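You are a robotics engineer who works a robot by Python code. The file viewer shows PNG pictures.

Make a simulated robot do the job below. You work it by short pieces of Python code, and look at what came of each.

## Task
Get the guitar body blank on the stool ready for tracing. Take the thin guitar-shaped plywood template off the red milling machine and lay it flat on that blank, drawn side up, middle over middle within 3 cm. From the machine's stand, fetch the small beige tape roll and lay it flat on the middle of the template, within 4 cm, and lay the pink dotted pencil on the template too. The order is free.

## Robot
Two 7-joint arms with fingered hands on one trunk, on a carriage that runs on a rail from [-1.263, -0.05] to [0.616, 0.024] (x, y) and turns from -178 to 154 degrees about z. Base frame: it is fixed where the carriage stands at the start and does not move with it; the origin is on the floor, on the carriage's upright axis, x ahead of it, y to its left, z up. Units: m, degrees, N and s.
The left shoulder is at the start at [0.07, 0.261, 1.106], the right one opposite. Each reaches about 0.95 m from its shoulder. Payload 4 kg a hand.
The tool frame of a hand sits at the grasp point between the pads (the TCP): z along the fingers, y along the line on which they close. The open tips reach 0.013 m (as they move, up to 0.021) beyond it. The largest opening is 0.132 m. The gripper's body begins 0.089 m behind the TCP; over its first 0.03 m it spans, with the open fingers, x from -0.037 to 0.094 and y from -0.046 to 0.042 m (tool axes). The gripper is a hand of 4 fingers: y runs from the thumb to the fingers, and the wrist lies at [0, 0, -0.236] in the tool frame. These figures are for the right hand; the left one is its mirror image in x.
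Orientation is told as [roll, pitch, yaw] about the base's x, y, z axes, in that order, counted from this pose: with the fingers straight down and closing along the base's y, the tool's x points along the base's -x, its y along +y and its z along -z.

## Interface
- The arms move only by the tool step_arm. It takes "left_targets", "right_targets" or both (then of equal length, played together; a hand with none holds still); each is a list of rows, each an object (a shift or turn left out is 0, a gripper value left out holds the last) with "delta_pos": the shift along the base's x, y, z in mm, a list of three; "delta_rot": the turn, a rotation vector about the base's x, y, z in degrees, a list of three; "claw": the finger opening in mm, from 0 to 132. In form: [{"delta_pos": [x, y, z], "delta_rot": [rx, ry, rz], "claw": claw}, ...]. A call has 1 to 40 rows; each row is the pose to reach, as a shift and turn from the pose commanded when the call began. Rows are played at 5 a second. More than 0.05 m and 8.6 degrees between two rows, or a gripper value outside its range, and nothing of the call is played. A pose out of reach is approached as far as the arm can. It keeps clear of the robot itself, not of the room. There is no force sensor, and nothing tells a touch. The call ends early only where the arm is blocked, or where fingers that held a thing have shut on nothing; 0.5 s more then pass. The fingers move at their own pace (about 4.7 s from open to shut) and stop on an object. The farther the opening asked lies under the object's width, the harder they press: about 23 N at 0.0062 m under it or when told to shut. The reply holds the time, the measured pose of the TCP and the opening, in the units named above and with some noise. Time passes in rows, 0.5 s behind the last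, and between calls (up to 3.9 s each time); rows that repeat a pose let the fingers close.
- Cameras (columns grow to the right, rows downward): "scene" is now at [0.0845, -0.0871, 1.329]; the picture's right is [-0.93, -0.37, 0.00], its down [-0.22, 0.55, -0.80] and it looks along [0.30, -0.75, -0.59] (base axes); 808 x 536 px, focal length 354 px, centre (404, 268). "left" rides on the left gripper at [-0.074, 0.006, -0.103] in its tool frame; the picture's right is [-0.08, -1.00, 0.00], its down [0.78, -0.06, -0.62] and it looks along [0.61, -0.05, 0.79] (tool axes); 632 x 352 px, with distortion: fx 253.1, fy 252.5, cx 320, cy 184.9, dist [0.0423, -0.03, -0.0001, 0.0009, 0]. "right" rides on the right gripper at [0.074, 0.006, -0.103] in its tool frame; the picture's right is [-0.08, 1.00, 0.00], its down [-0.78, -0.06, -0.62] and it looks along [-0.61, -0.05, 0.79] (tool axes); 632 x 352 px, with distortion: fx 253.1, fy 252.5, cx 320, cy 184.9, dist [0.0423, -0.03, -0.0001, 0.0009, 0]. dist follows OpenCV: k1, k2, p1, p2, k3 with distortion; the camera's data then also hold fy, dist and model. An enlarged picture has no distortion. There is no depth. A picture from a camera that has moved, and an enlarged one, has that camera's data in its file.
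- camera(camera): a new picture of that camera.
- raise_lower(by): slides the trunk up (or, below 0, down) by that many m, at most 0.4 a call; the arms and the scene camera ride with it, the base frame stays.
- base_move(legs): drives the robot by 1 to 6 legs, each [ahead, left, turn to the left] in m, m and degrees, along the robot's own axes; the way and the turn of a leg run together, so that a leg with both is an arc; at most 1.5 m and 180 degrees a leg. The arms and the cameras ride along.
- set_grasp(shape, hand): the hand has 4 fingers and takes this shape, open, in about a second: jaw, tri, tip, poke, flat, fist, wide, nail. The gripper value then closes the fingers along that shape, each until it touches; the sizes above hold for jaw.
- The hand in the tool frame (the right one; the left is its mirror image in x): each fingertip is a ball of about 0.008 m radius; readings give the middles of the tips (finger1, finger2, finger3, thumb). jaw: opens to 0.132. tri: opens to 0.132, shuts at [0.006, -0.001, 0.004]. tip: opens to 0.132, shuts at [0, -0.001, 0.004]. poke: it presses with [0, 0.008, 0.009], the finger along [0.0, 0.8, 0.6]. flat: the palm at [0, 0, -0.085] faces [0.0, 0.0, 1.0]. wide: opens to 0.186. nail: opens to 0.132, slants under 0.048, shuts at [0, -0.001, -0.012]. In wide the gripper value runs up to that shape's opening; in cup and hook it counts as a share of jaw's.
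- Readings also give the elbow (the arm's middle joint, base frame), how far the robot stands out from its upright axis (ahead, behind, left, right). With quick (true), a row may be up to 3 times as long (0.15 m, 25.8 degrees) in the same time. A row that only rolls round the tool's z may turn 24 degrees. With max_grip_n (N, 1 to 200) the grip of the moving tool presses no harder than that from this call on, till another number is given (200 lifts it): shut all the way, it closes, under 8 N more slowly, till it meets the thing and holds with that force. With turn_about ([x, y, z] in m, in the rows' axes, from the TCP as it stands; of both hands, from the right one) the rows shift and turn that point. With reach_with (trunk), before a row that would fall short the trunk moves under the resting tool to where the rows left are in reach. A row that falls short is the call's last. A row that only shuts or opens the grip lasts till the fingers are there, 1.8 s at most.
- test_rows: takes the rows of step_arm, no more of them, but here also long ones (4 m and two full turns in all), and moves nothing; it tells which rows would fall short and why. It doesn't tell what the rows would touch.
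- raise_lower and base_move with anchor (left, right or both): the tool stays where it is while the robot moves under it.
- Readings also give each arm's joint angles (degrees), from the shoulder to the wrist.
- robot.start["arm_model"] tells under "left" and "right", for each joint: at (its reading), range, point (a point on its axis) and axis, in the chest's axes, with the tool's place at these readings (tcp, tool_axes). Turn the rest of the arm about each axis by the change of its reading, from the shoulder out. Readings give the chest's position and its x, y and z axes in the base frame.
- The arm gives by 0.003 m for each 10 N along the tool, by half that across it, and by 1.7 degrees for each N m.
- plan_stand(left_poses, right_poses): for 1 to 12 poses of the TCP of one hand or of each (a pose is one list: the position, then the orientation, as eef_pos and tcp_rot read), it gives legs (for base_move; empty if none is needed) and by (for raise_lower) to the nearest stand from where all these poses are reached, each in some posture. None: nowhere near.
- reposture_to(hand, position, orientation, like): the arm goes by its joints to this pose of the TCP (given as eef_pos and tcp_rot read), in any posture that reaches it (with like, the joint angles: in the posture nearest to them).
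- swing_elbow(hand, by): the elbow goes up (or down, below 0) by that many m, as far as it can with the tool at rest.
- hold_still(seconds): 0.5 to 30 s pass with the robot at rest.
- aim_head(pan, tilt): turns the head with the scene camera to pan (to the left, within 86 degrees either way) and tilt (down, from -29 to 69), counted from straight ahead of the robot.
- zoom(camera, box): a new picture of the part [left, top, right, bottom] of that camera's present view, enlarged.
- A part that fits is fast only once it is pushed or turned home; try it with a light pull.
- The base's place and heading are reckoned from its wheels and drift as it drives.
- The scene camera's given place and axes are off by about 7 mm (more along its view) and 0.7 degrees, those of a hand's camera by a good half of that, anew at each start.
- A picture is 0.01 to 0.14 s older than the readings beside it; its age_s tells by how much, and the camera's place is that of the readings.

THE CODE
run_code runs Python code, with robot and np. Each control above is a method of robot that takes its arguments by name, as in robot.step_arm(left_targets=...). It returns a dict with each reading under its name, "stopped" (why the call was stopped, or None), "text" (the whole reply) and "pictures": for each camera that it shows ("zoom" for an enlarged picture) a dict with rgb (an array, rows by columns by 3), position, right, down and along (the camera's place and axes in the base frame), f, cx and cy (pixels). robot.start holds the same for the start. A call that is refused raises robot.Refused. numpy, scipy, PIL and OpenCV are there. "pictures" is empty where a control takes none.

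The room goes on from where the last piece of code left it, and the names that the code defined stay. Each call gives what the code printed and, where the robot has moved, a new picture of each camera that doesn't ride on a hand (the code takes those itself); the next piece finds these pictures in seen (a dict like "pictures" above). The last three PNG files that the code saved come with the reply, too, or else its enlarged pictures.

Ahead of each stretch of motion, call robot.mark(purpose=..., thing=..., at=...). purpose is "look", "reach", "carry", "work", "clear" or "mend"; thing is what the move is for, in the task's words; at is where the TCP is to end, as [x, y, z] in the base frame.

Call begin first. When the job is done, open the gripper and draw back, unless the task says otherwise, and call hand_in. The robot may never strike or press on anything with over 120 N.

Request:
begin()

```text
The code runs in /workdir/runs/start0.
time: 0.0
left_eef_pos: [0.4786, -0.0739, 0.9525]
left_tcp_rot: [0.0, -0.1, 0.0]
left_finger_gap: 0.1317
left_shape: jaw
left_fingertips: [[-0.0229, 0.0733, 0.0051], [0.0004, 0.0739, 0.0051], [0.0223, 0.0739, 0.0048], [0.0004, -0.0761, 0.0035]]
left_joint angles: [89.9, 2.7, -76.5, 80.9, -92.2, 103.3, -12.1]
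left_elbow: [0.4439, 0.2479, 1.1114]
right_eef_pos: [0.4069, -0.5245, 1.0223]
right_tcp_rot: [-0.1, -0.1, 0.0]
right_finger_gap: 0.132
right_shape: jaw
right_fingertips: [[0.0234, 0.0743, 0.0048], [0.0007, 0.0734, 0.0052], [-0.0227, 0.0746, 0.0056], [-0.0004, -0.075, 0.003]]
right_joint angles: [11.6, 109.0, 2.6, 121.8, 113.5, -92.2, -59.2]
right_elbow: [0.0765, -0.6122, 1.2304]
trunk travel left (down, up): [-0.584, 0.356]
robot x, y, heading: [0.0019, 0.0008, 0.1]
stands out: [0.83, 1.477, 0.326, 0.694]
chest position: [-0.0004, -0.0003, 1.1059]
chest axes: [[1.0, 0.0, 0.0], [0.0, 1.0, 0.0], [0.0, 0.0, 1.0]]
head pan, tilt: [-68.4, 36.5]
at 0 s; pictures: scene
```

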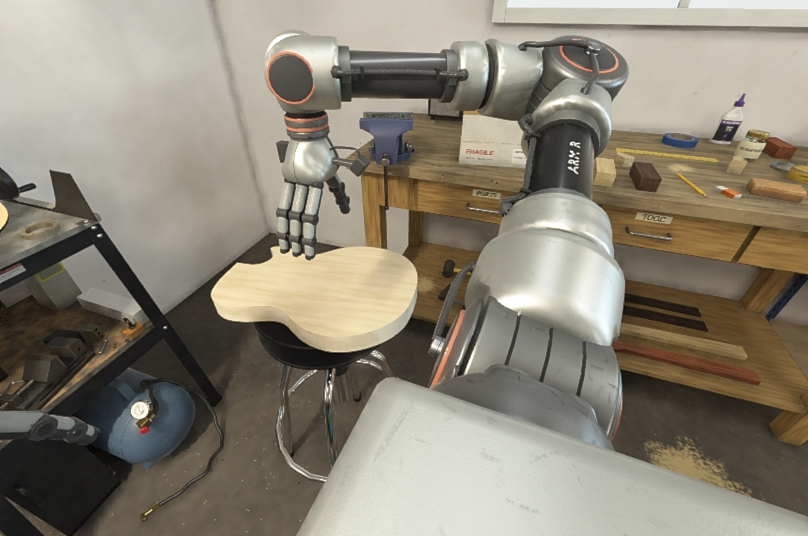

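```python
from PIL import Image
import json
def save(p,name):
    Image.fromarray(p['rgb']).save(name)
print(robot.start.keys())
print(robot.start['arm_model'])
s0=robot.start['pictures']['scene']
print({k:v for k,v in s0.items() if k!='rgb'})
z=robot.zoom(camera='scene',box=[190,200,450,380])
zb0=z['pictures']['zoom']; save(zb0,'zb0.png')
print({k:v for k,v in zb0.items() if k!='rgb'}, zb0['rgb'].shape)
l=robot.camera(camera='left')['pictures']['left']; save(l,'l.png')
r=robot.camera(camera='right')['pictures']['right']; save(r,'r.png')
print({k:v for k,v in r.items() if k!='rgb'})
r0=r;l0=l
```

```text
dict_keys(['stopped', 'text', 'time', 'left_eef_pos', 'left_tcp_rot', 'left_finger_gap', 'left_shape', 'left_fingertips', 'left_joint angles', 'left_elbow', 'right_eef_pos', 'right_tcp_rot', 'right_finger_gap', 'right_shape', 'right_fingertips', 'right_joint angles', 'right_elbow', 'trunk travel left (down, up)', 'robot x, y, heading', 'stands out', 'chest position', 'chest axes', 'head pan, tilt', 'pictures', 'arm_model'])
{'left': {'at': [89.94, 2.72, -76.47, 80.86, -92.24, 103.35, -12.12], 'range': [[-66.0, 170.0], [-23.0, 147.0], [-147.0, 147.0], [2.0, 144.0], [-164.0, 164.0], [-115.0, 115.0], [-172.0, 172.0]], 'point': [[0.07, 0.1879, 0.0], [0.07, 0.261, 0.0], [0.1817, 0.2663, -0.0001], [0.4436, 0.2482, 0.007], [0.4959, 0.154, 0.0302], [0.4785, -0.0734, 0.082], [0.4785, -0.0734, 0.027]], 'axis': [[0.0, -1.0, 0.0], [0.001, 0.0, 1.0], [-0.9989, -0.0474, 0.001], [0.0101, -0.2337, -0.9723], [-0.2044, 0.9513, -0.2308], [0.9777, 0.21, 0.0], [0.0, -0.0001, 1.0]], 'slides': [False, False, False, False, False, False, False], 'tcp': [0.4785, -0.0734, -0.1543], 'tool_axes': [[-1.0, -0.0001, 0.0], [-0.0001, 1.0, 0.0001], [0.0, 0.0001, -1.0]]}, 'right': {'at': [11.63, 109.03, 2.57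, 121.81, 113.54, -92.2, -59.23], 'range': [[-66.0, 170.0], [-23.0, 147.0], [-147.0, 147.0], [2.0, 144.0], [-164.0, 164.0], [-115.0, 115.0], [-172.0, 172.0]], 'point': [[0.07, -0.188, 0.0], [0.07, -0.2611, 0.0], [0.0627, -0.3667, 0.0357], [0.0759, -0.6128, 0.1266], [0.181, -0.5838, 0.1431], [0.407, -0.5247, 0.1517], [0.407, -0.5247, 0.0967]], 'axis': [[0.0, -1.0, 0.0], [-0.9795, 0.0, -0.2017], [-0.0657, -0.9454, 0.3193], [-0.2344, 0.3257, 0.916], [0.8589, 0.5108, 0.0382], [0.5111, -0.8595, 0.0003], [0.0, -0.0004, -1.0]], 'slides': [False, False, False, False, False, False, False], 'tcp': [0.407, -0.5247, -0.0846], 'tool_axes': [[-1.0, 0.0006, 0.0], [0.0006, 1.0, -0.0004], [0.0, -0.0004, -1.0]]}}
{'position': array([ 0.0845, -0.0871,  1.329 ]), 'right': array([-0.9296, -0.3686,  0.    ]), 'down': array([-0.2192,  0.5529, -0.8039]), 'along': array([ 0.2963, -0.7473, -0.5948]), 'f': 353.9, 'cx': 404.0, 'cy': 268.0, 'age_s': 0.03}
{'position': array([ 0.0845, -0.0871,  1.329 ]), 'right': array([-0.9296, -0.3686,  0.    ]), 'down': array([-0.2192,  0.5529, -0.8039]), 'along': array([ 0.2963, -0.7473, -0.5948]), 'f': 1053.9, 'cx': 654.1, 'cy': 202.5, 'age_s': 0.03} (536, 808, 3)
{'position': array([ 0.3326, -0.5181,  1.1245]), 'right': array([ 0.0776,  0.997 , -0.0014]), 'down': array([ 0.7842, -0.0601,  0.6175]), 'along': array([ 0.6156, -0.049 , -0.7866]), 'f': 253.1, 'cx': 320.0, 'cy': 184.9, 'fy': 252.5, 'dist': array([ 0.0423, -0.03  , -0.0001,  0.0009,  0.    ]), 'model': 'radial', 'age_s': 0.024}
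at 0 s; pictures: zb0.png, l.png, r.png
```

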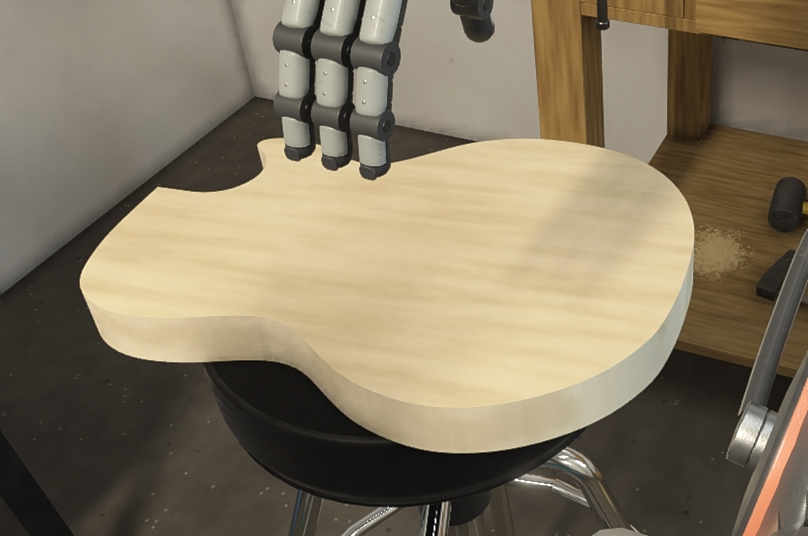

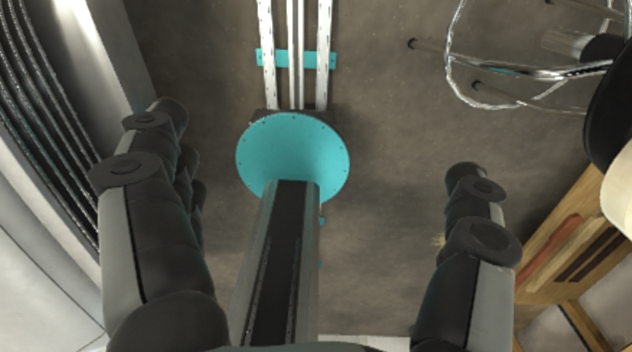

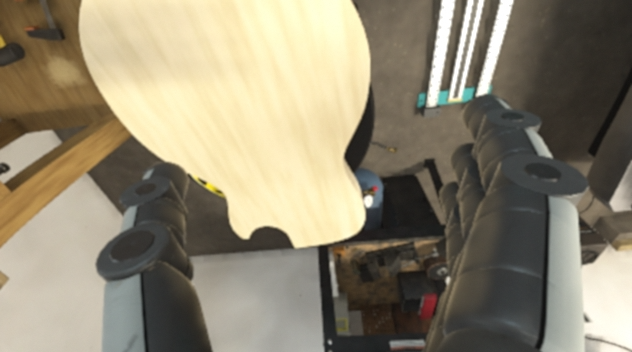

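```python
robot.mark(purpose="look",thing="red milling machine and its stand",at=[0.4069,-0.5245,1.0223])
a=robot.aim_head(pan=0,tilt=25)
print(a['text'])
s1=a['pictures']['scene']
print({k:v for k,v in s1.items() if k!='rgb'})
```

```text
time: 1.8
left_eef_pos: [0.4786, -0.0739, 0.9524]
left_tcp_rot: [0.0, -0.1, 0.0]
left_finger_gap: 0.1317
left_shape: jaw
left_fingertips: [[-0.0229, 0.0733, 0.0051], [0.0004, 0.0739, 0.0051], [0.0223, 0.0739, 0.0048], [0.0004, -0.0761, 0.0035]]
left_joint angles: [89.9, 2.7, -76.5, 80.9, -92.2, 103.4, -12.1]
left_elbow: [0.4439, 0.2479, 1.1114]
right_eef_pos: [0.4069, -0.5245, 1.0223]
right_tcp_rot: [-0.1, -0.1, 0.0]
right_finger_gap: 0.132
right_shape: jaw
right_fingertips: [[0.0234, 0.0743, 0.0048], [0.0007, 0.0734, 0.0052], [-0.0227, 0.0746, 0.0056], [-0.0004, -0.075, 0.003]]
right_joint angles: [11.6, 109.0, 2.6, 121.8, 113.5, -92.2, -59.2]
right_elbow: [0.0765, -0.6122, 1.2304]
trunk travel left (down, up): [-0.584, 0.356]
robot x, y, heading: [0.0019, 0.0008, 0.1]
stands out: [0.83, 1.477, 0.326, 0.694]
chest position: [-0.0004, -0.0003, 1.1059]
chest axes: [[1.0, 0.0, 0.0], [0.0, 1.0, 0.0], [0.0, 0.0, 1.0]]
head pan, tilt: [0.0, 24.9]
Traceback (most recent call last):
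  File "code2", line 5, in <module>
    s1=a['pictures']['scene']
       ~~~~~~~~~~~~~^^^^^^^^^
KeyError: 'scene'
at 2 s; pictures: scene
```

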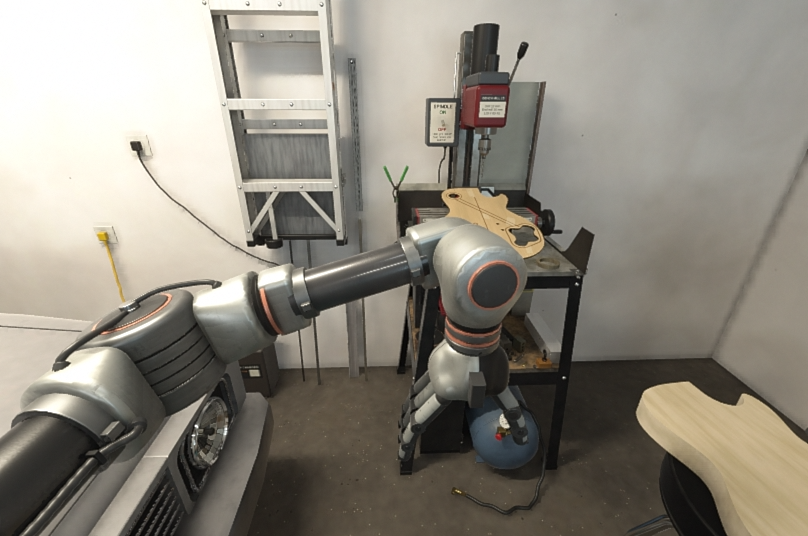

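```python
s1=seen['scene']
def info(p): print({k:v for k,v in p.items() if k!='rgb'})
info(s1)
def zoom(box,name,cam='scene'):
    p=robot.zoom(camera=cam,box=box)['pictures']['zoom']; save(p,name); return p
z1=zoom([400,160,600,293],'z1.png'); info(z1)
z1b=zoom([330,10,680,330],'z1b.png')
z1c=zoom([600,370,808,536],'z1c.png')
```

```text
{'position': array([1.4950e-01, 1.0000e-04, 1.3485e+00]), 'right': array([ 3.e-04, -1.e+00,  0.e+00]), 'down': array([-4.217e-01, -1.000e-04, -9.067e-01]), 'along': array([ 9.067e-01,  3.000e-04, -4.217e-01]), 'f': 353.9, 'cx': 404.0, 'cy': 268.0, 'age_s': 0.035}
{'position': array([1.4950e-01, 1.0000e-04, 1.3485e+00]), 'right': array([ 3.e-04, -1.e+00,  0.e+00]), 'down': array([-4.217e-01, -1.000e-04, -9.067e-01]), 'along': array([ 9.067e-01,  3.000e-04, -4.217e-01]), 'f': 1426.3, 'cx': 17.1, 'cy': 435.2, 'age_s': 0.035}
at 2 s; pictures: z1.png, z1b.png, z1c.png
```

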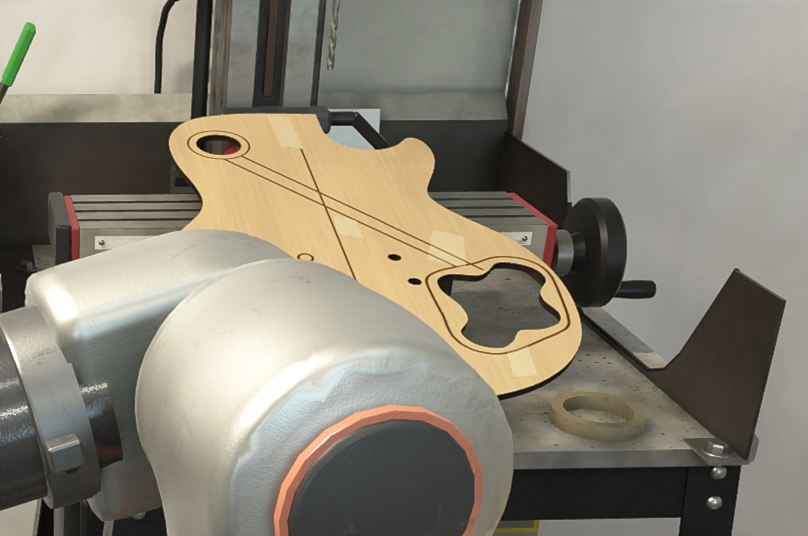

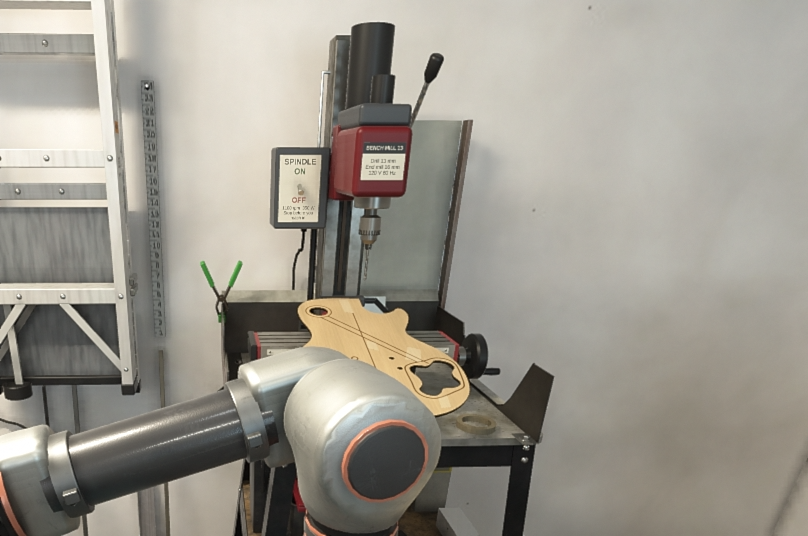

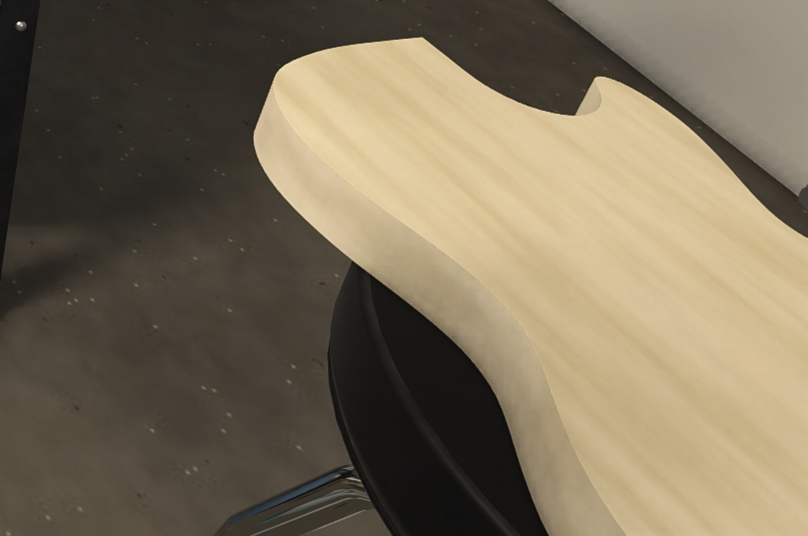

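```python
import cv2
from scipy.spatial.transform import Rotation as Rot
def ray(p,u,v):
    if 'dist' in p and p['dist'] is not None:
        K=np.array([[p['f'],0,p['cx']],[0,p.get('fy',p['f']),p['cy']],[0,0,1.]])
        x,y=cv2.undistortPoints(np.array([[[u,v]]],float),K,np.array(p['dist'],float))[0,0]
    else:
        x=(u-p['cx'])/p['f']; y=(v-p['cy'])/p.get('fy',p['f'])
    d=np.array(p['along'])+x*np.array(p['right'])+y*np.array(p['down'])
    return np.array(p['position'],float), d/np.linalg.norm(d)
def tri(*obs):
    A=np.zeros((3,3));b=np.zeros(3);R=[]
    for p,u,v in obs:
        o,d=ray(p,u,v);M=np.eye(3)-np.outer(d,d);A+=M;b+=M@o;R.append((o,M))
    X=np.linalg.solve(A,b)
    return X.round(4),[round(float(np.linalg.norm(M@(X-o))),4) for o,M in R]
def onz(p,u,v,z):
    o,d=ray(p,u,v);return o+d*(z-o[2])/d[2]
def proj(p,X):
    X=np.atleast_2d(X)-p['position']
    c=np.stack([X@p['right'],X@p['down'],X@p['along']],1)
    x=c[:,0]/c[:,2];y=c[:,1]/c[:,2]
    if 'dist' in p and p['dist'] is not None:
        k1,k2,p1,p2,k3=p['dist'];r2=x*x+y*y;f=1+k1*r2+k2*r2*r2+k3*r2**3
        x,y=x*f+2*p1*x*y+p2*(r2+2*x*x),y*f+p1*(r2+2*y*y)+2*p2*x*y
    return np.stack([p['cx']+p['f']*x,p['cy']+p.get('fy',p['f'])*y],1)
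np.set_printoptions(precision=4,suppress=True)
print('neck corner',tri((z1c,422,38),(zb0,158,187),(r0,295,248)))
print('neck corner',tri((zb0,158,187),(r0,295,248)))
print('horn',tri((z1c,598,77),(zb0,260,143),(r0,245,239)))
print('tape',tri((z1,598,410),(s0,42,229)))
print('bolt',tri((z1,718,473),(s0,99,230)),tri((z1,715,502),(s0,99,238)))
rz=zoom([300,200,540,352],'rz.png','right')
lz=Image.fromarray(s0['rgb'][140:340,0:200]).resize((800,800),Image.LANCZOS).save('s0c.png')
```

```text
neck corner (array([ 0.7248, -0.5965,  0.8184]), [0.0019, 0.0038, 0.0022])
neck corner (array([ 0.7301, -0.5981,  0.815 ]), [0.0027, 0.0027])
horn (array([ 0.6945, -0.6865,  0.8148]), [0.0017, 0.0033, 0.0016])
tape (array([ 1.1765, -0.4572,  0.8935]), [0.0007, 0.0007])
bolt (array([ 1.1869, -0.5684,  0.8306]), [0.0016, 0.0016]) (array([ 1.079 , -0.512 ,  0.8609]), [0.0012, 0.0012])
at 2 s; pictures: rz.png, s0c.png
```

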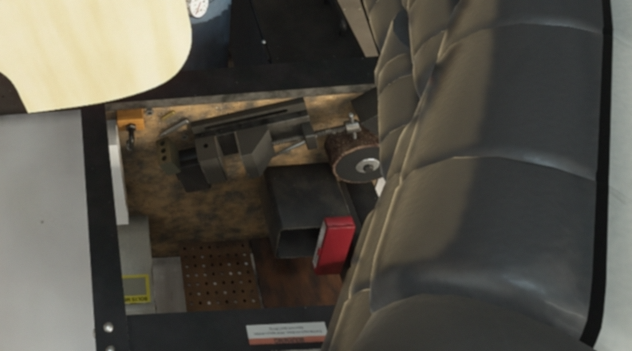

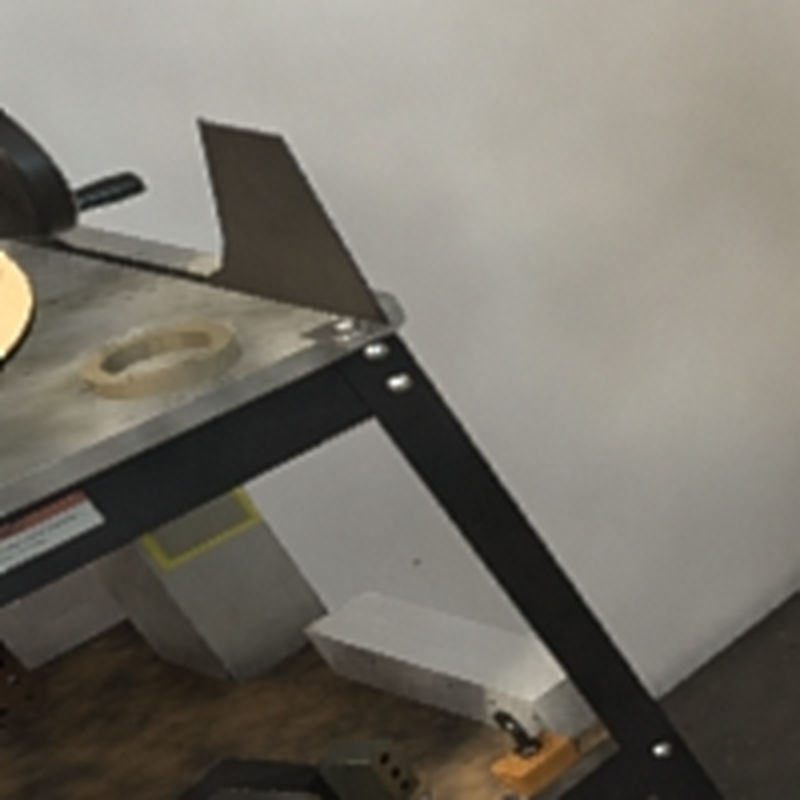

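```python
print('bolt up',tri((z1,718,473),(rz,108,344)),'low',tri((z1,715,502),(rz,108,328)))
print('bolt up',tri((z1,718,473),(rz,108,344),(s0,376/4-.4,140+350/4-.4)))
def topview(p,z,xr,yr,res=0.001):
    # image: up=+x, left=+y
    xs=np.arange(xr[1],xr[0],-res);ys=np.arange(yr[1],yr[0],-res)
    X,Y=np.meshgrid(xs,ys,indexing='ij')
    P=np.stack([X.ravel(),Y.ravel(),np.full(X.size,z)],1)
    uv=proj(p,P).astype(np.float32)
    bad=((P-p['position'])@p['along'])<0.02
    c=(P-p['position']); 
    uv[bad]=-10
    if 'dist' in p and p['dist'] is not None:
        rr=((c@p['right'])**2+(c@p['down'])**2)/(c@p['along'])**2
        uv[rr>2.6]=-10
    return cv2.remap(p['rgb'],uv[:,0].reshape(X.shape),uv[:,1].reshape(X.shape),cv2.INTER_LINEAR)
def grid(img,xr,yr,res=0.001,step=0.05):
    img=np.ascontiguousarray(img.copy())
    for x in np.arange(np.ceil(xr[0]/step)*step,xr[1],step):
        r=int(round((xr[1]-x)/res));cv2.line(img,(0,r),(img.shape[1],r),(0,160,255),1);cv2.putText(img,'%.2f'%x,(2,r-2),0,0.35,(255,0,0),1)
    for y in np.arange(np.ceil(yr[0]/step)*step,yr[1],step):
        c=int(round((yr[1]-y)/res));cv2.line(img,(c,0),(c,img.shape[0]),(0,160,255),1);cv2.putText(img,'%.2f'%y,(c+2,10),0,0.35,(255,0,0),1)
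    return img
xr=(0.2,0.8);yr=(-0.85,-0.35)
ims=[grid(topview(p,0.816,xr,yr),xr,yr) for p in (zb0,r0,s1)]
Image.fromarray(np.hstack(ims)).save('tv.png')
```

```text
bolt up (array([ 1.165 , -0.5564,  0.8394]), [0.0035, 0.0035]) low (array([ 1.156 , -0.5547,  0.8214]), [0.0005, 0.0005])
bolt up (array([ 1.1705, -0.5564,  0.8413]), [0.0029, 0.007, 0.0079])
at 2 s; pictures: tv.png
```

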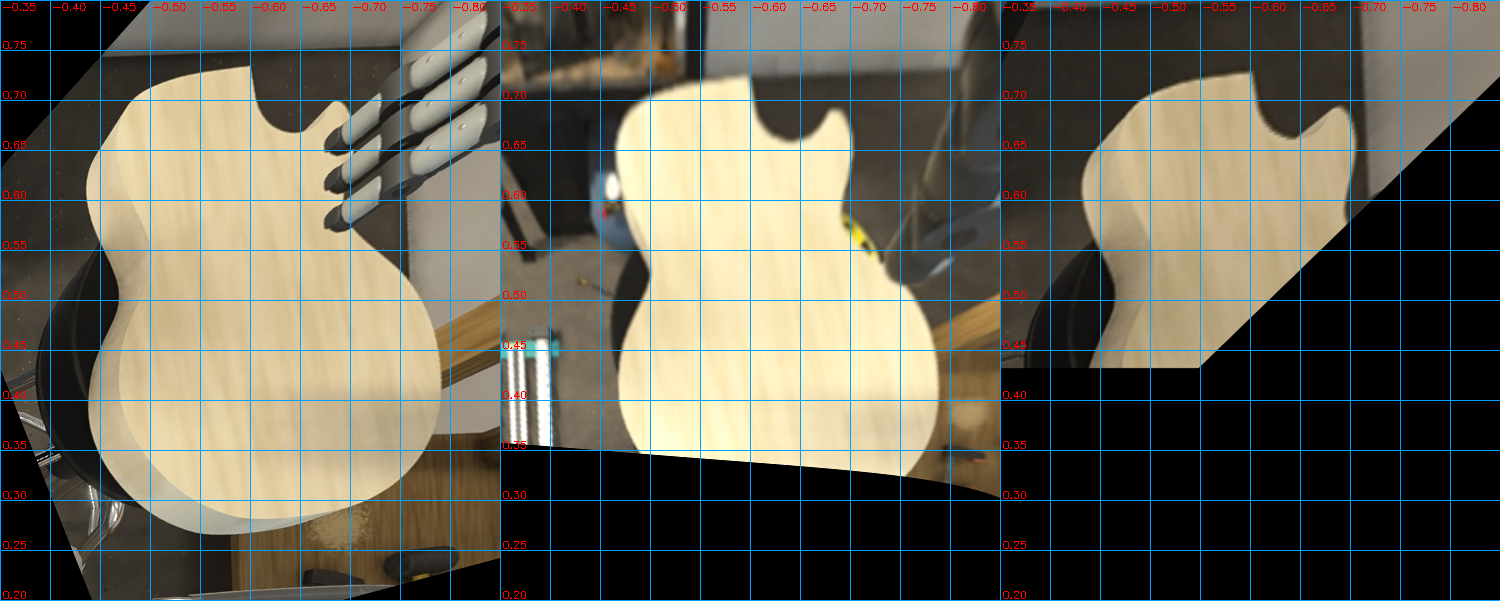

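```python
xr=(0.9,1.6);yr=(-0.65,0.05)
z1d=zoom([380,170,600,316],'z1d.png')
ims=[grid(topview(z1d,z,xr,yr),xr,yr) for z in (0.98,0.86)]
Image.fromarray(np.hstack(ims)).save('tv.png')
z1e=zoom([385,330,545,470],'z1e.png')
```

```text
at 2 s; pictures: z1d.png, tv.png, z1e.png
```

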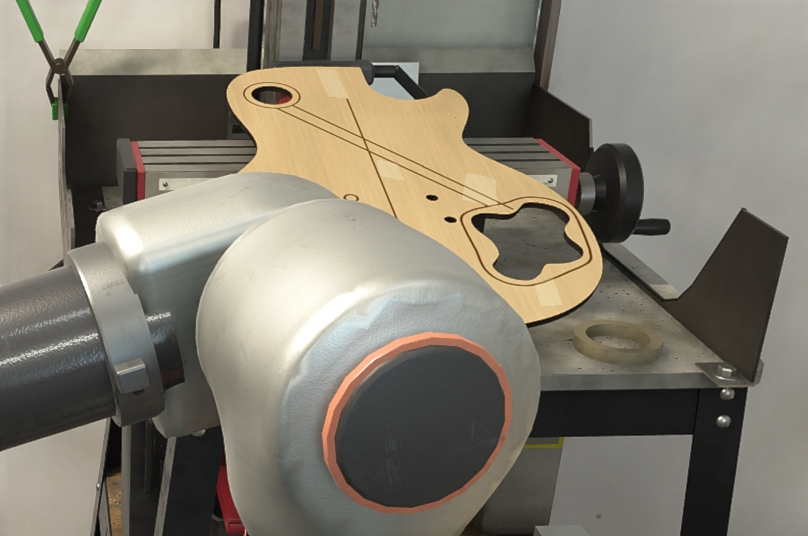

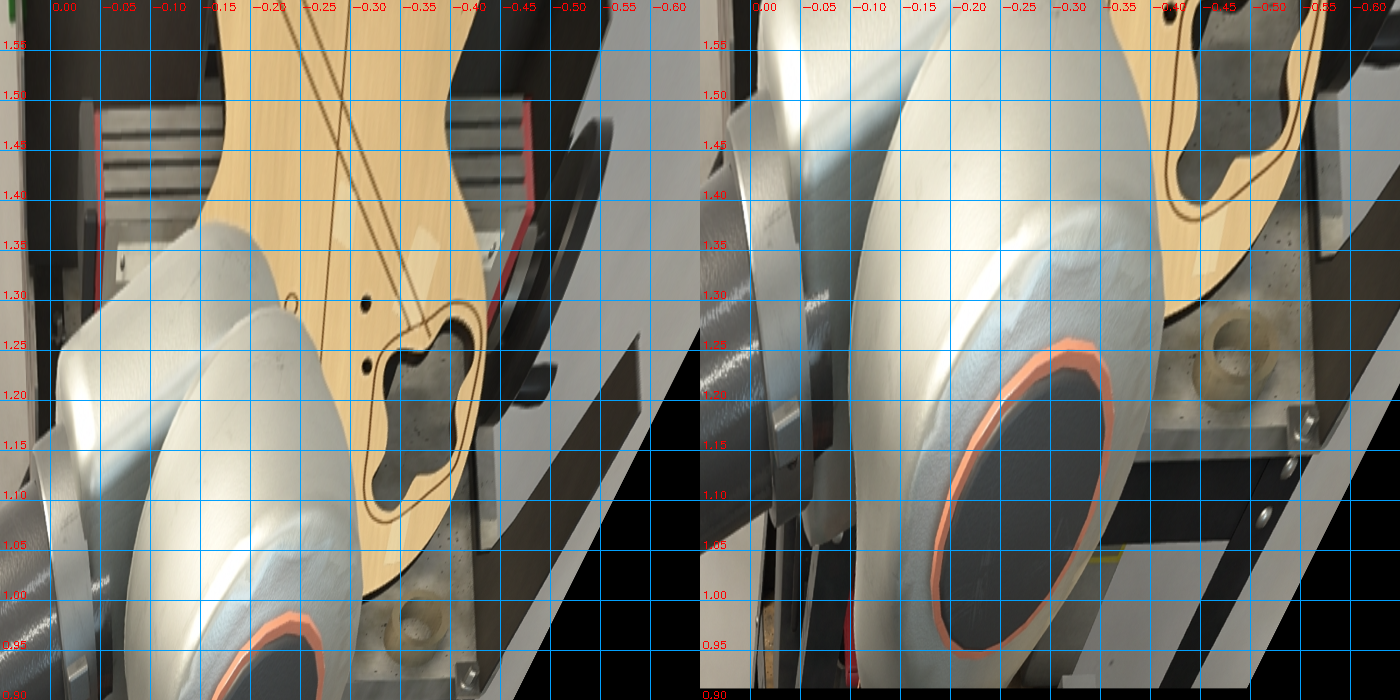

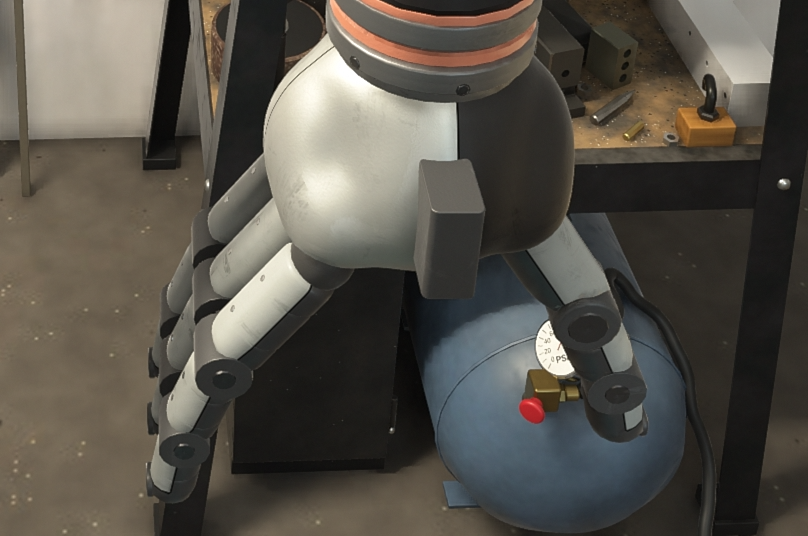

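```python
from scipy.interpolate import splprep,splev
from scipy.optimize import least_squares
from scipy.spatial import cKDTree
# blank top outline from zb0 (clockwise from the neck corner, through cutaway)
pb=[(158,187),(180,190),(205,192),(228,189),(250,181),(261,172),(262,160),(258,148),(260,142),(270,139),(283,138)]
pb2=[(392,162),(410,158),(440,151),(470,143),(500,139),(540,139),(580,143),(620,152),(655,168),(680,190),(692,215),(694,240),(689,270),(675,303),(650,337),(615,365),(570,387),(520,401),(470,407),(430,406),(390,398),(355,382),(325,360),(305,338),(290,325),(270,318),(240,317),(200,318),(160,318),(125,315),(100,307),(85,295),(80,282),(84,267),(100,243),(125,215),(145,197)]
B1=np.array([onz(zb0,u,v,0.816) for u,v in pb]);B2=np.array([onz(zb0,u,v,0.816) for u,v in pb2])
mid=np.array([[0.655,-0.705,.816],[0.63,-0.702,.816],[0.60,-0.695,.816]])
B=np.vstack([B1,mid,B2,B1[:1]])[:,:2]
tck,_=splprep(B.T,s=2e-5);Bo=np.array(splev(np.linspace(0,1,1500),tck)).T
M=cv2.moments(Bo.astype(np.float32));Bc=np.array([M['m10']/M['m00'],M['m01']/M['m00']]);print('area',M['m00'],'centroid',Bc)
Bl=Bo-Bc
pt=[(316,115),(322,128),(335,141),(355,148),(380,149),(397,145),(405,139),(416,138),(428,144),(435,157),(434,172),(429,188),(435,201),(460,215),(490,229),(520,245),(550,269),(572,296),(582,325),(579,350),(562,371),(535,386),(500,395),(185,229),(198,215),(202,203),(195,188),(180,170),(170,148),(172,132),(190,120),(220,116),(260,114),(295,114)]
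def fitT(obs,x0,free_scale=False):
    def res(x):
        R=Rot.from_euler('xyz',x[3:6],degrees=True).as_matrix();s=x[6] if free_scale else 1
        P=np.c_[Bl*s,np.zeros(len(Bl))]@R.T+x[:3]
        out=[]
        for p,pts in obs:
            uv=proj(p,P);d,i=cKDTree(uv).query(pts)
            t=uv[np.minimum(i+1,len(uv)-1)]-uv[np.maximum(i-1,0)];t/=np.linalg.norm(t,axis=1)[:,None]
            e=np.array(pts)-uv[i];out+=list(e[:,0]*t[:,1]-e[:,1]*t[:,0])
        return np.array(out)
    r=least_squares(res,x0,x_scale=[.01,.01,.01,1,1,1,.01][:len(x0)],diff_step=1e-4)
    return r.x,np.sqrt(np.mean(r.fun**2))
best=None
for pitch in (-5,-15,-25):
  for yaw in (-20,-10,0):
    x,e=fitT([(z1,pt)],np.array([1.35,-0.28,0.97,0.1,pitch,yaw+.1]))
    if best is None or e<best[1]: best=(x,e)
print(best)
x=best[0];R=Rot.from_euler('xyz',x[3:6],degrees=True).as_matrix();P=np.c_[Bl,np.zeros(len(Bl))]@R.T+x[:3]
print(R[:,2],P.min(0),P.max(0))
im=z1['rgb'].copy()
for u,v in proj(z1,P)[::5]: cv2.circle(im,(int(u),int(v)),1,(255,0,0),-1)
Image.fromarray(im).save('fit.png')
```

```text
area 0.10790852278849838 centroid [ 0.4889 -0.6149]
(array([  1.2581,  -0.2604,   1.0006,   2.5765, -12.8412,  -8.6539]), np.float64(1.0044758774456208))
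[-0.2263 -0.011   0.974 ] [ 1.0537 -0.4255  0.9529] [ 1.4984 -0.1044  1.0567]
at 2 s; pictures: fit.png
```

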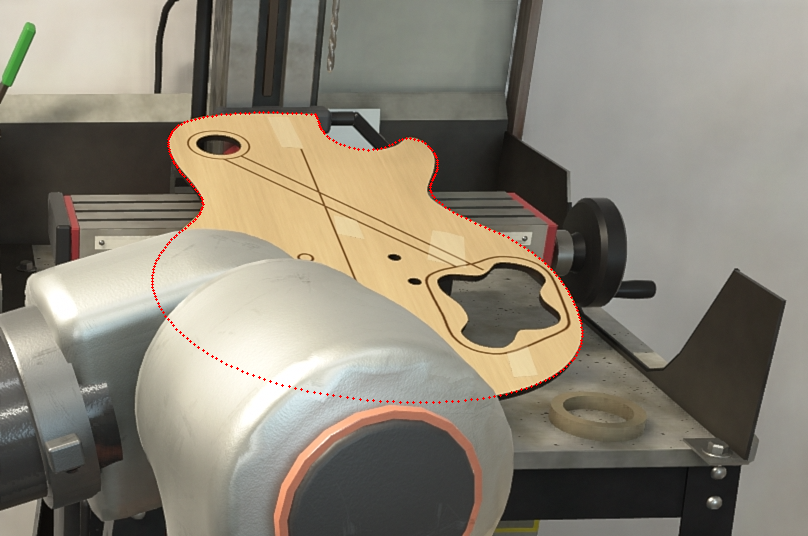

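```python
from scipy.spatial.transform import Slerp, RotationSpline
from scipy.interpolate import PchipInterpolator, CubicSpline
R0=np.diag([-1.,1,-1])
def rpy2R(rpy): return Rot.from_euler('xyz',rpy,degrees=True).as_matrix()@R0
def R2rpy(R): return Rot.from_matrix(R@R0.T).as_euler('xyz',degrees=True)
last=a
def pose(h): return np.array(last[h+'_eef_pos'],float),rpy2R(last[h+'_tcp_rot'])
def path(h,wps,v=0.035,w=7.0,n=None,start=None,smooth=True):
    """wps: list of (pos,R,claw mm or None). returns rows along a smooth path"""
    p0,Rs=start if start is not None else pose(h)
    P=[p0];RR=[Rs];C=[last[h+'_finger_gap']*1000];anyc=any(x[2] is not None for x in wps)
    for p,R,c in wps:
        P.append(np.array(p,float) if p is not None else P[-1]);RR.append(R if R is not None else RR[-1]);C.append(c if c is not None else C[-1])
    P=np.array(P);rot=Rot.from_matrix(np.array(RR))
    seg=[max(np.linalg.norm(P[i+1]-P[i])/v,np.degrees((rot[i+1]*rot[i].inv()).magnitude())/w,0.5) for i in range(len(P)-1)]
    T=np.r_[0,np.cumsum(seg)]
    if n is None: n=int(np.ceil(T[-1]*1.2))+1
    u=np.arange(1,n+1)/n
    if smooth:
        aa=0.17;vm=1/(1-aa)
        u=np.where(u<aa,vm*u*u/(2*aa),np.where(u>1-aa,1-vm*(1-u)**2/(2*aa),vm*(u-aa/2)))
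    t=np.clip(u*T[-1],0,T[-1])
    pp=PchipInterpolator(T,P)(t);rr=Slerp(T,rot)(t);cc=np.interp(t,T,C)
    rows=[]
    for i in range(n):
        r={'delta_pos':[round(float(x),2) for x in (pp[i]-p0)*1000],'delta_rot':[round(float(x),3) for x in (rr[i]*rot[0].inv()).as_rotvec(degrees=True)]}
        if anyc: r['claw']=round(float(np.clip(cc[i],0,132)),1)
        rows.append(r)
    return rows
def show(r,hands=('left','right')):
    print('t',r['time'],'stopped',r['stopped'],'base',r['robot x, y, heading'],'chest',r['chest position'])
    for h in hands: print(h,r[h+'_eef_pos'],r[h+'_tcp_rot'],'gap',r[h+'_finger_gap'],'elbow',r[h+'_elbow'],'q',r[h+'_joint angles'],'\n  tips',r[h+'_fingertips'])
def do(**k):
    global last
    last=robot.step_arm(**k);show(last,[h for h in ('left','right') if h+'_targets' in k])
    if last['stopped']: print(last['text'])
    return last
rows=path('left',[([0.45,0.13,0.98],rpy2R([0,0,22]),10)],n=16)
for r in rows: r['claw']=10
print(robot.test_rows(left_targets=rows)['text'])
robot.mark(purpose="look",thing="template and the machine's stand",at=[0.45,0.13,0.98])
do(left_targets=rows)
```

```text
every row is in reach
left fingertips at the last pose, as now bent (base frame): [[0.443, 0.208, 0.975], [0.422, 0.199, 0.975], [0.401, 0.191, 0.975], [0.478, 0.06, 0.976]]
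t 5.3 stopped None base [0.0019, 0.0008, 0.1] chest [-0.0006, -0.0005, 1.1059]
left [0.45, 0.1306, 0.9794] [0.0, 0.0, 21.8] gap 0.0106 elbow [0.3896, 0.4531, 1.1591] q [98.6, 35.6, -83.2, 107.4, -79.7, 99.1, 4.9] 
  tips [[-0.0232, 0.0118, 0.005], [-0.0004, 0.0122, 0.0052], [0.0229, 0.0122, 0.0049], [-0.0007, -0.0146, 0.0034]]
at 5 s; pictures: scene
```

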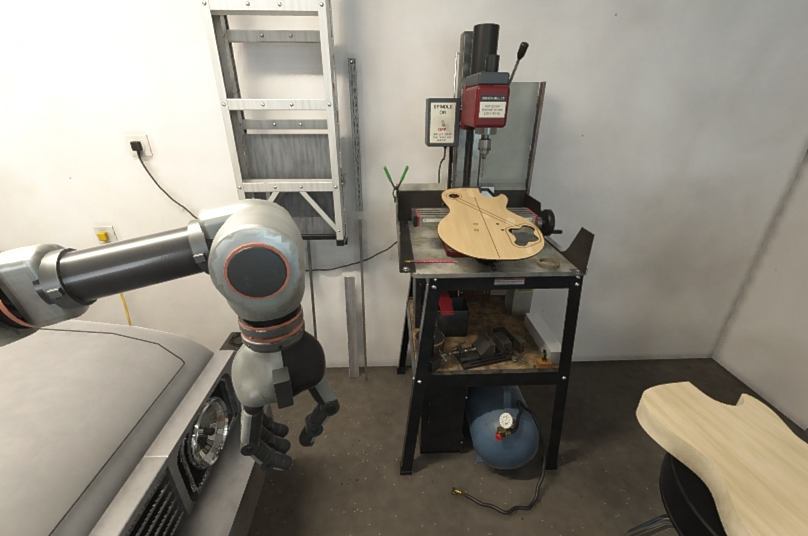

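```python
s2=seen['scene']
z2=zoom([390,170,600,310],'z2.png')
z2h=zoom([190,330,400,490],'z2h.png')
z2p=zoom([390,215,520,300],'z2p.png')
l2=robot.camera(camera='left')['pictures']['left']
```

```text
at 5 s; pictures: z2.png, z2h.png, z2p.png
```

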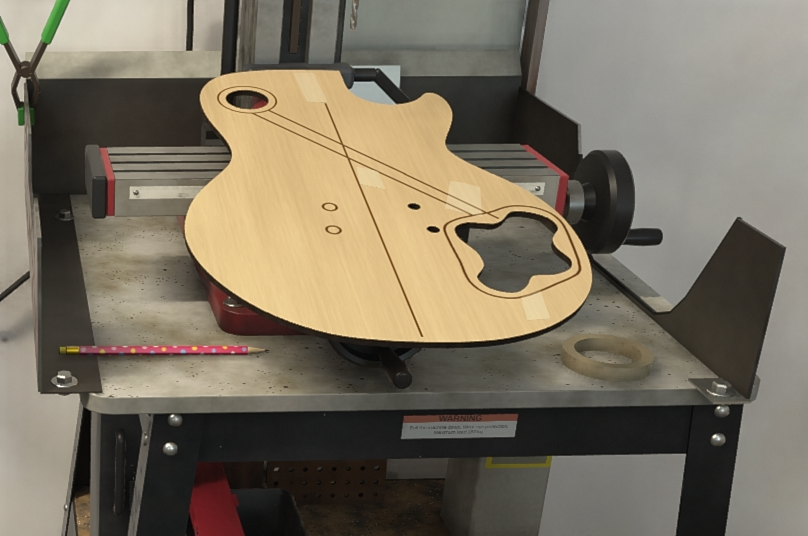

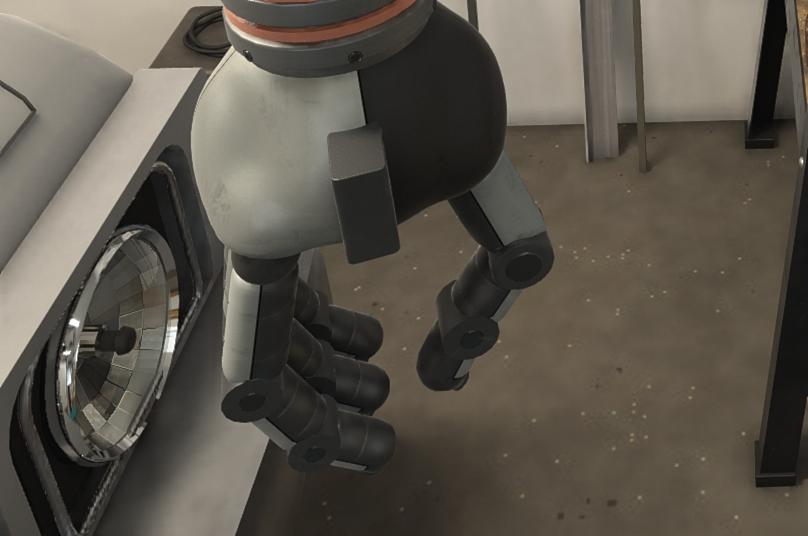

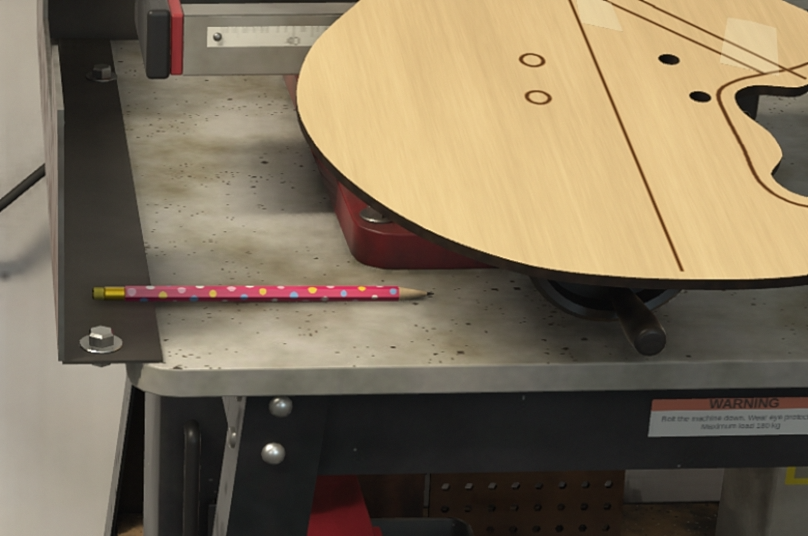

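```python
pL,RL=pose('left')
def intool(p,u,v,xt,pT,RT):
    o,d=ray(p,u,v);o=RT.T@(o-pT);d=RT.T@d;return o+d*(xt-o[0])/d[0]
for n,u,v,xt in [('mcp',267,262,.023),('pip',245,402,.034),('dip',312,453,.033),('tip',368,440,.023),('tb',475,185,0),('tmp',521,266,.012),('tip2',472,338,.011),('tt',442,366,0),('palm',420,212,0.02)]:
    print(n,intool(z2h,u,v,xt,pL,RL))
def wood_contour(p,seed,thr=(150,110)):
    im=p['rgb'].astype(int)
    m=((im[...,0]>thr[0])&(im[...,1]>thr[1])&(im[...,0]-im[...,2]>40)).astype(np.uint8)
    m=cv2.morphologyEx(m,cv2.MORPH_CLOSE,np.ones((5,5),np.uint8))
    n,lab=cv2.connectedComponents(m);m=(lab==lab[seed[1],seed[0]]).astype(np.uint8)
    c,_=cv2.findContours(m,cv2.RETR_EXTERNAL,cv2.CHAIN_APPROX_NONE)
    return max(c,key=len)[:,0,:].astype(float)
c2=wood_contour(z2,(280,250))[::6]
xT,e=fitT([(z2,c2)],best[0]);print(xT,e)
def Tpts(x):
    R=Rot.from_euler('xyz',x[3:6],degrees=True).as_matrix();s=x[6] if len(x)>6 else 1
    return np.c_[Bl*s,np.zeros(len(Bl))]@R.T+x[:3]
def overlay(p,P,name,step=5):
    im=p['rgb'].copy()
    for u,v in proj(p,P)[::step]: cv2.circle(im,(int(round(u)),int(round(v))),1,(255,0,0),-1)
    Image.fromarray(im).save(name)
P=Tpts(xT);print(P.min(0),P.max(0));overlay(z2,P,'fit.png')
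for n,u,v in [('eraser',92,293),('point',432,294)]: print(n,onz(z2p,u,v,0.866))
for n,u,v in [('tapeL',560,350),('tapeR',653,350)]: print(n,onz(z2,u,v,0.875))
for n,u,v in [('front',300,396),('frontR',700,387),('base',230,335)]: print(n,onz(z2,u,v,0.86))
for x in (1.05,1.1,1.15):
    o,d=ray(z2,403,380);print('handle end',o+d*(x-o[0])/d[0])
z2e=zoom([460,235,530,281],'z2e.png')
```

```text
mcp [ 0.023   0.0333 -0.0873]
pip [ 0.034   0.0468 -0.0452]
dip [ 0.033   0.0322 -0.013 ]
tip [0.023  0.0159 0.0015]
tb [ 0.     -0.0317 -0.0751]
tmp [ 0.012  -0.0425 -0.045 ]
tip2 [ 0.011  -0.0229 -0.0172]
tt [ 0.     -0.0116  0.0042]
palm [ 0.02   -0.0125 -0.0881]
[  1.2634  -0.2611   0.9998   2.7034 -12.7252  -8.4942] 0.9358339634839953
[ 1.0589 -0.4264  0.9524] [ 1.5037 -0.1053  1.0556]
eraser [ 1.2391 -0.0023  0.866 ]
point [ 1.2378 -0.1863  0.866 ]
tapeL [ 1.2196 -0.4352  0.875 ]
tapeR [ 1.2197 -0.5155  0.875 ]
front [ 1.1594 -0.202   0.86  ]
frontR [ 1.1768 -0.5406  0.86  ]
base [ 1.2873 -0.1589  0.86  ]
handle end [ 1.05   -0.2548  0.926 ]
handle end [ 1.1    -0.2689  0.9025]
handle end [ 1.15  -0.283  0.879]
at 5 s; pictures: fit.png, z2e.png
```

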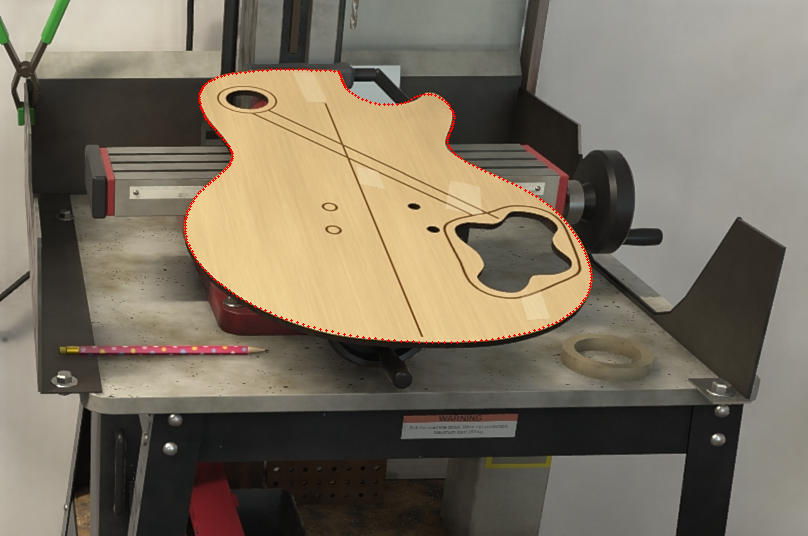

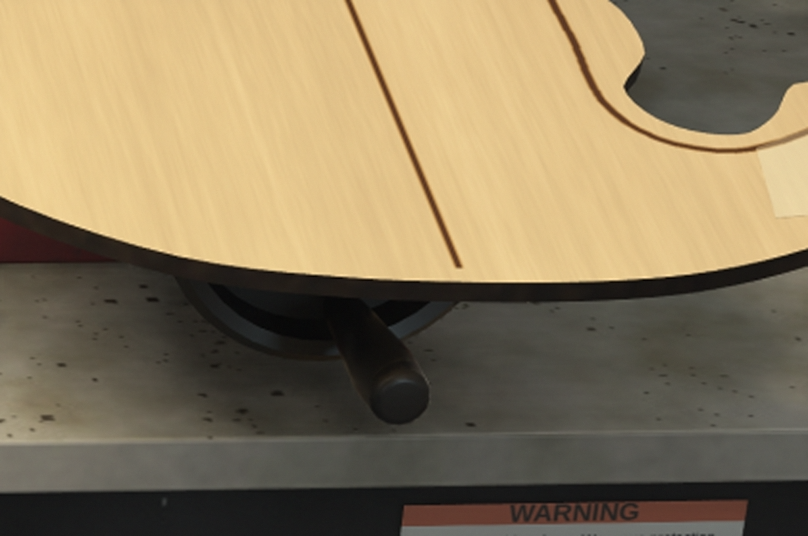

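```python
z2m=zoom([440,110,560,215],'z2m.png')
z2g=zoom([380,160,440,290],'z2g.png')
z2t=zoom([520,215,600,290],'z2t.png')
z2c=zoom([100,310,300,470],'z2c.png')
robot.mark(purpose="reach",thing="plywood template",at=[1.165,-0.175,0.975])
last=robot.base_move(legs=[[0.42,0.016,0]]);show(last)
s3=robot.camera(camera='scene')['pictures']['scene']
z3=zoom([395,170,755,409],'z3.png')
r3=robot.camera(camera='right')['pictures']['right'];save(r3,'r3.png')
```

```text
t 8.4 stopped None base [0.4326, 0.0145, -0.2] chest [0.4343, 0.0165, 1.1067]
left [0.8852, 0.1461, 0.9801] [0.0, 0.1, 21.7] gap 0.0106 elbow [0.8218, 0.4692, 1.1594] q [98.6, 35.6, -83.1, 107.3, -79.7, 99.2, 4.8] 
  tips [[-0.0232, 0.0118, 0.005], [-0.0004, 0.0122, 0.0052], [0.0229, 0.0122, 0.0049], [-0.0007, -0.0146, 0.0034]]
right [0.8412, -0.5101, 1.0213] [-0.1, -0.1, -0.1] gap 0.132 elbow [0.5094, -0.5977, 1.2333] q [11.6, 109.0, 2.6, 121.8, 113.5, -92.2, -59.2] 
  tips [[0.0234, 0.0743, 0.0048], [0.0007, 0.0734, 0.0052], [-0.0227, 0.0746, 0.0056], [-0.0004, -0.075, 0.003]]
at 8 s; pictures: scene, z2c.png, z3.png, r3.png
```

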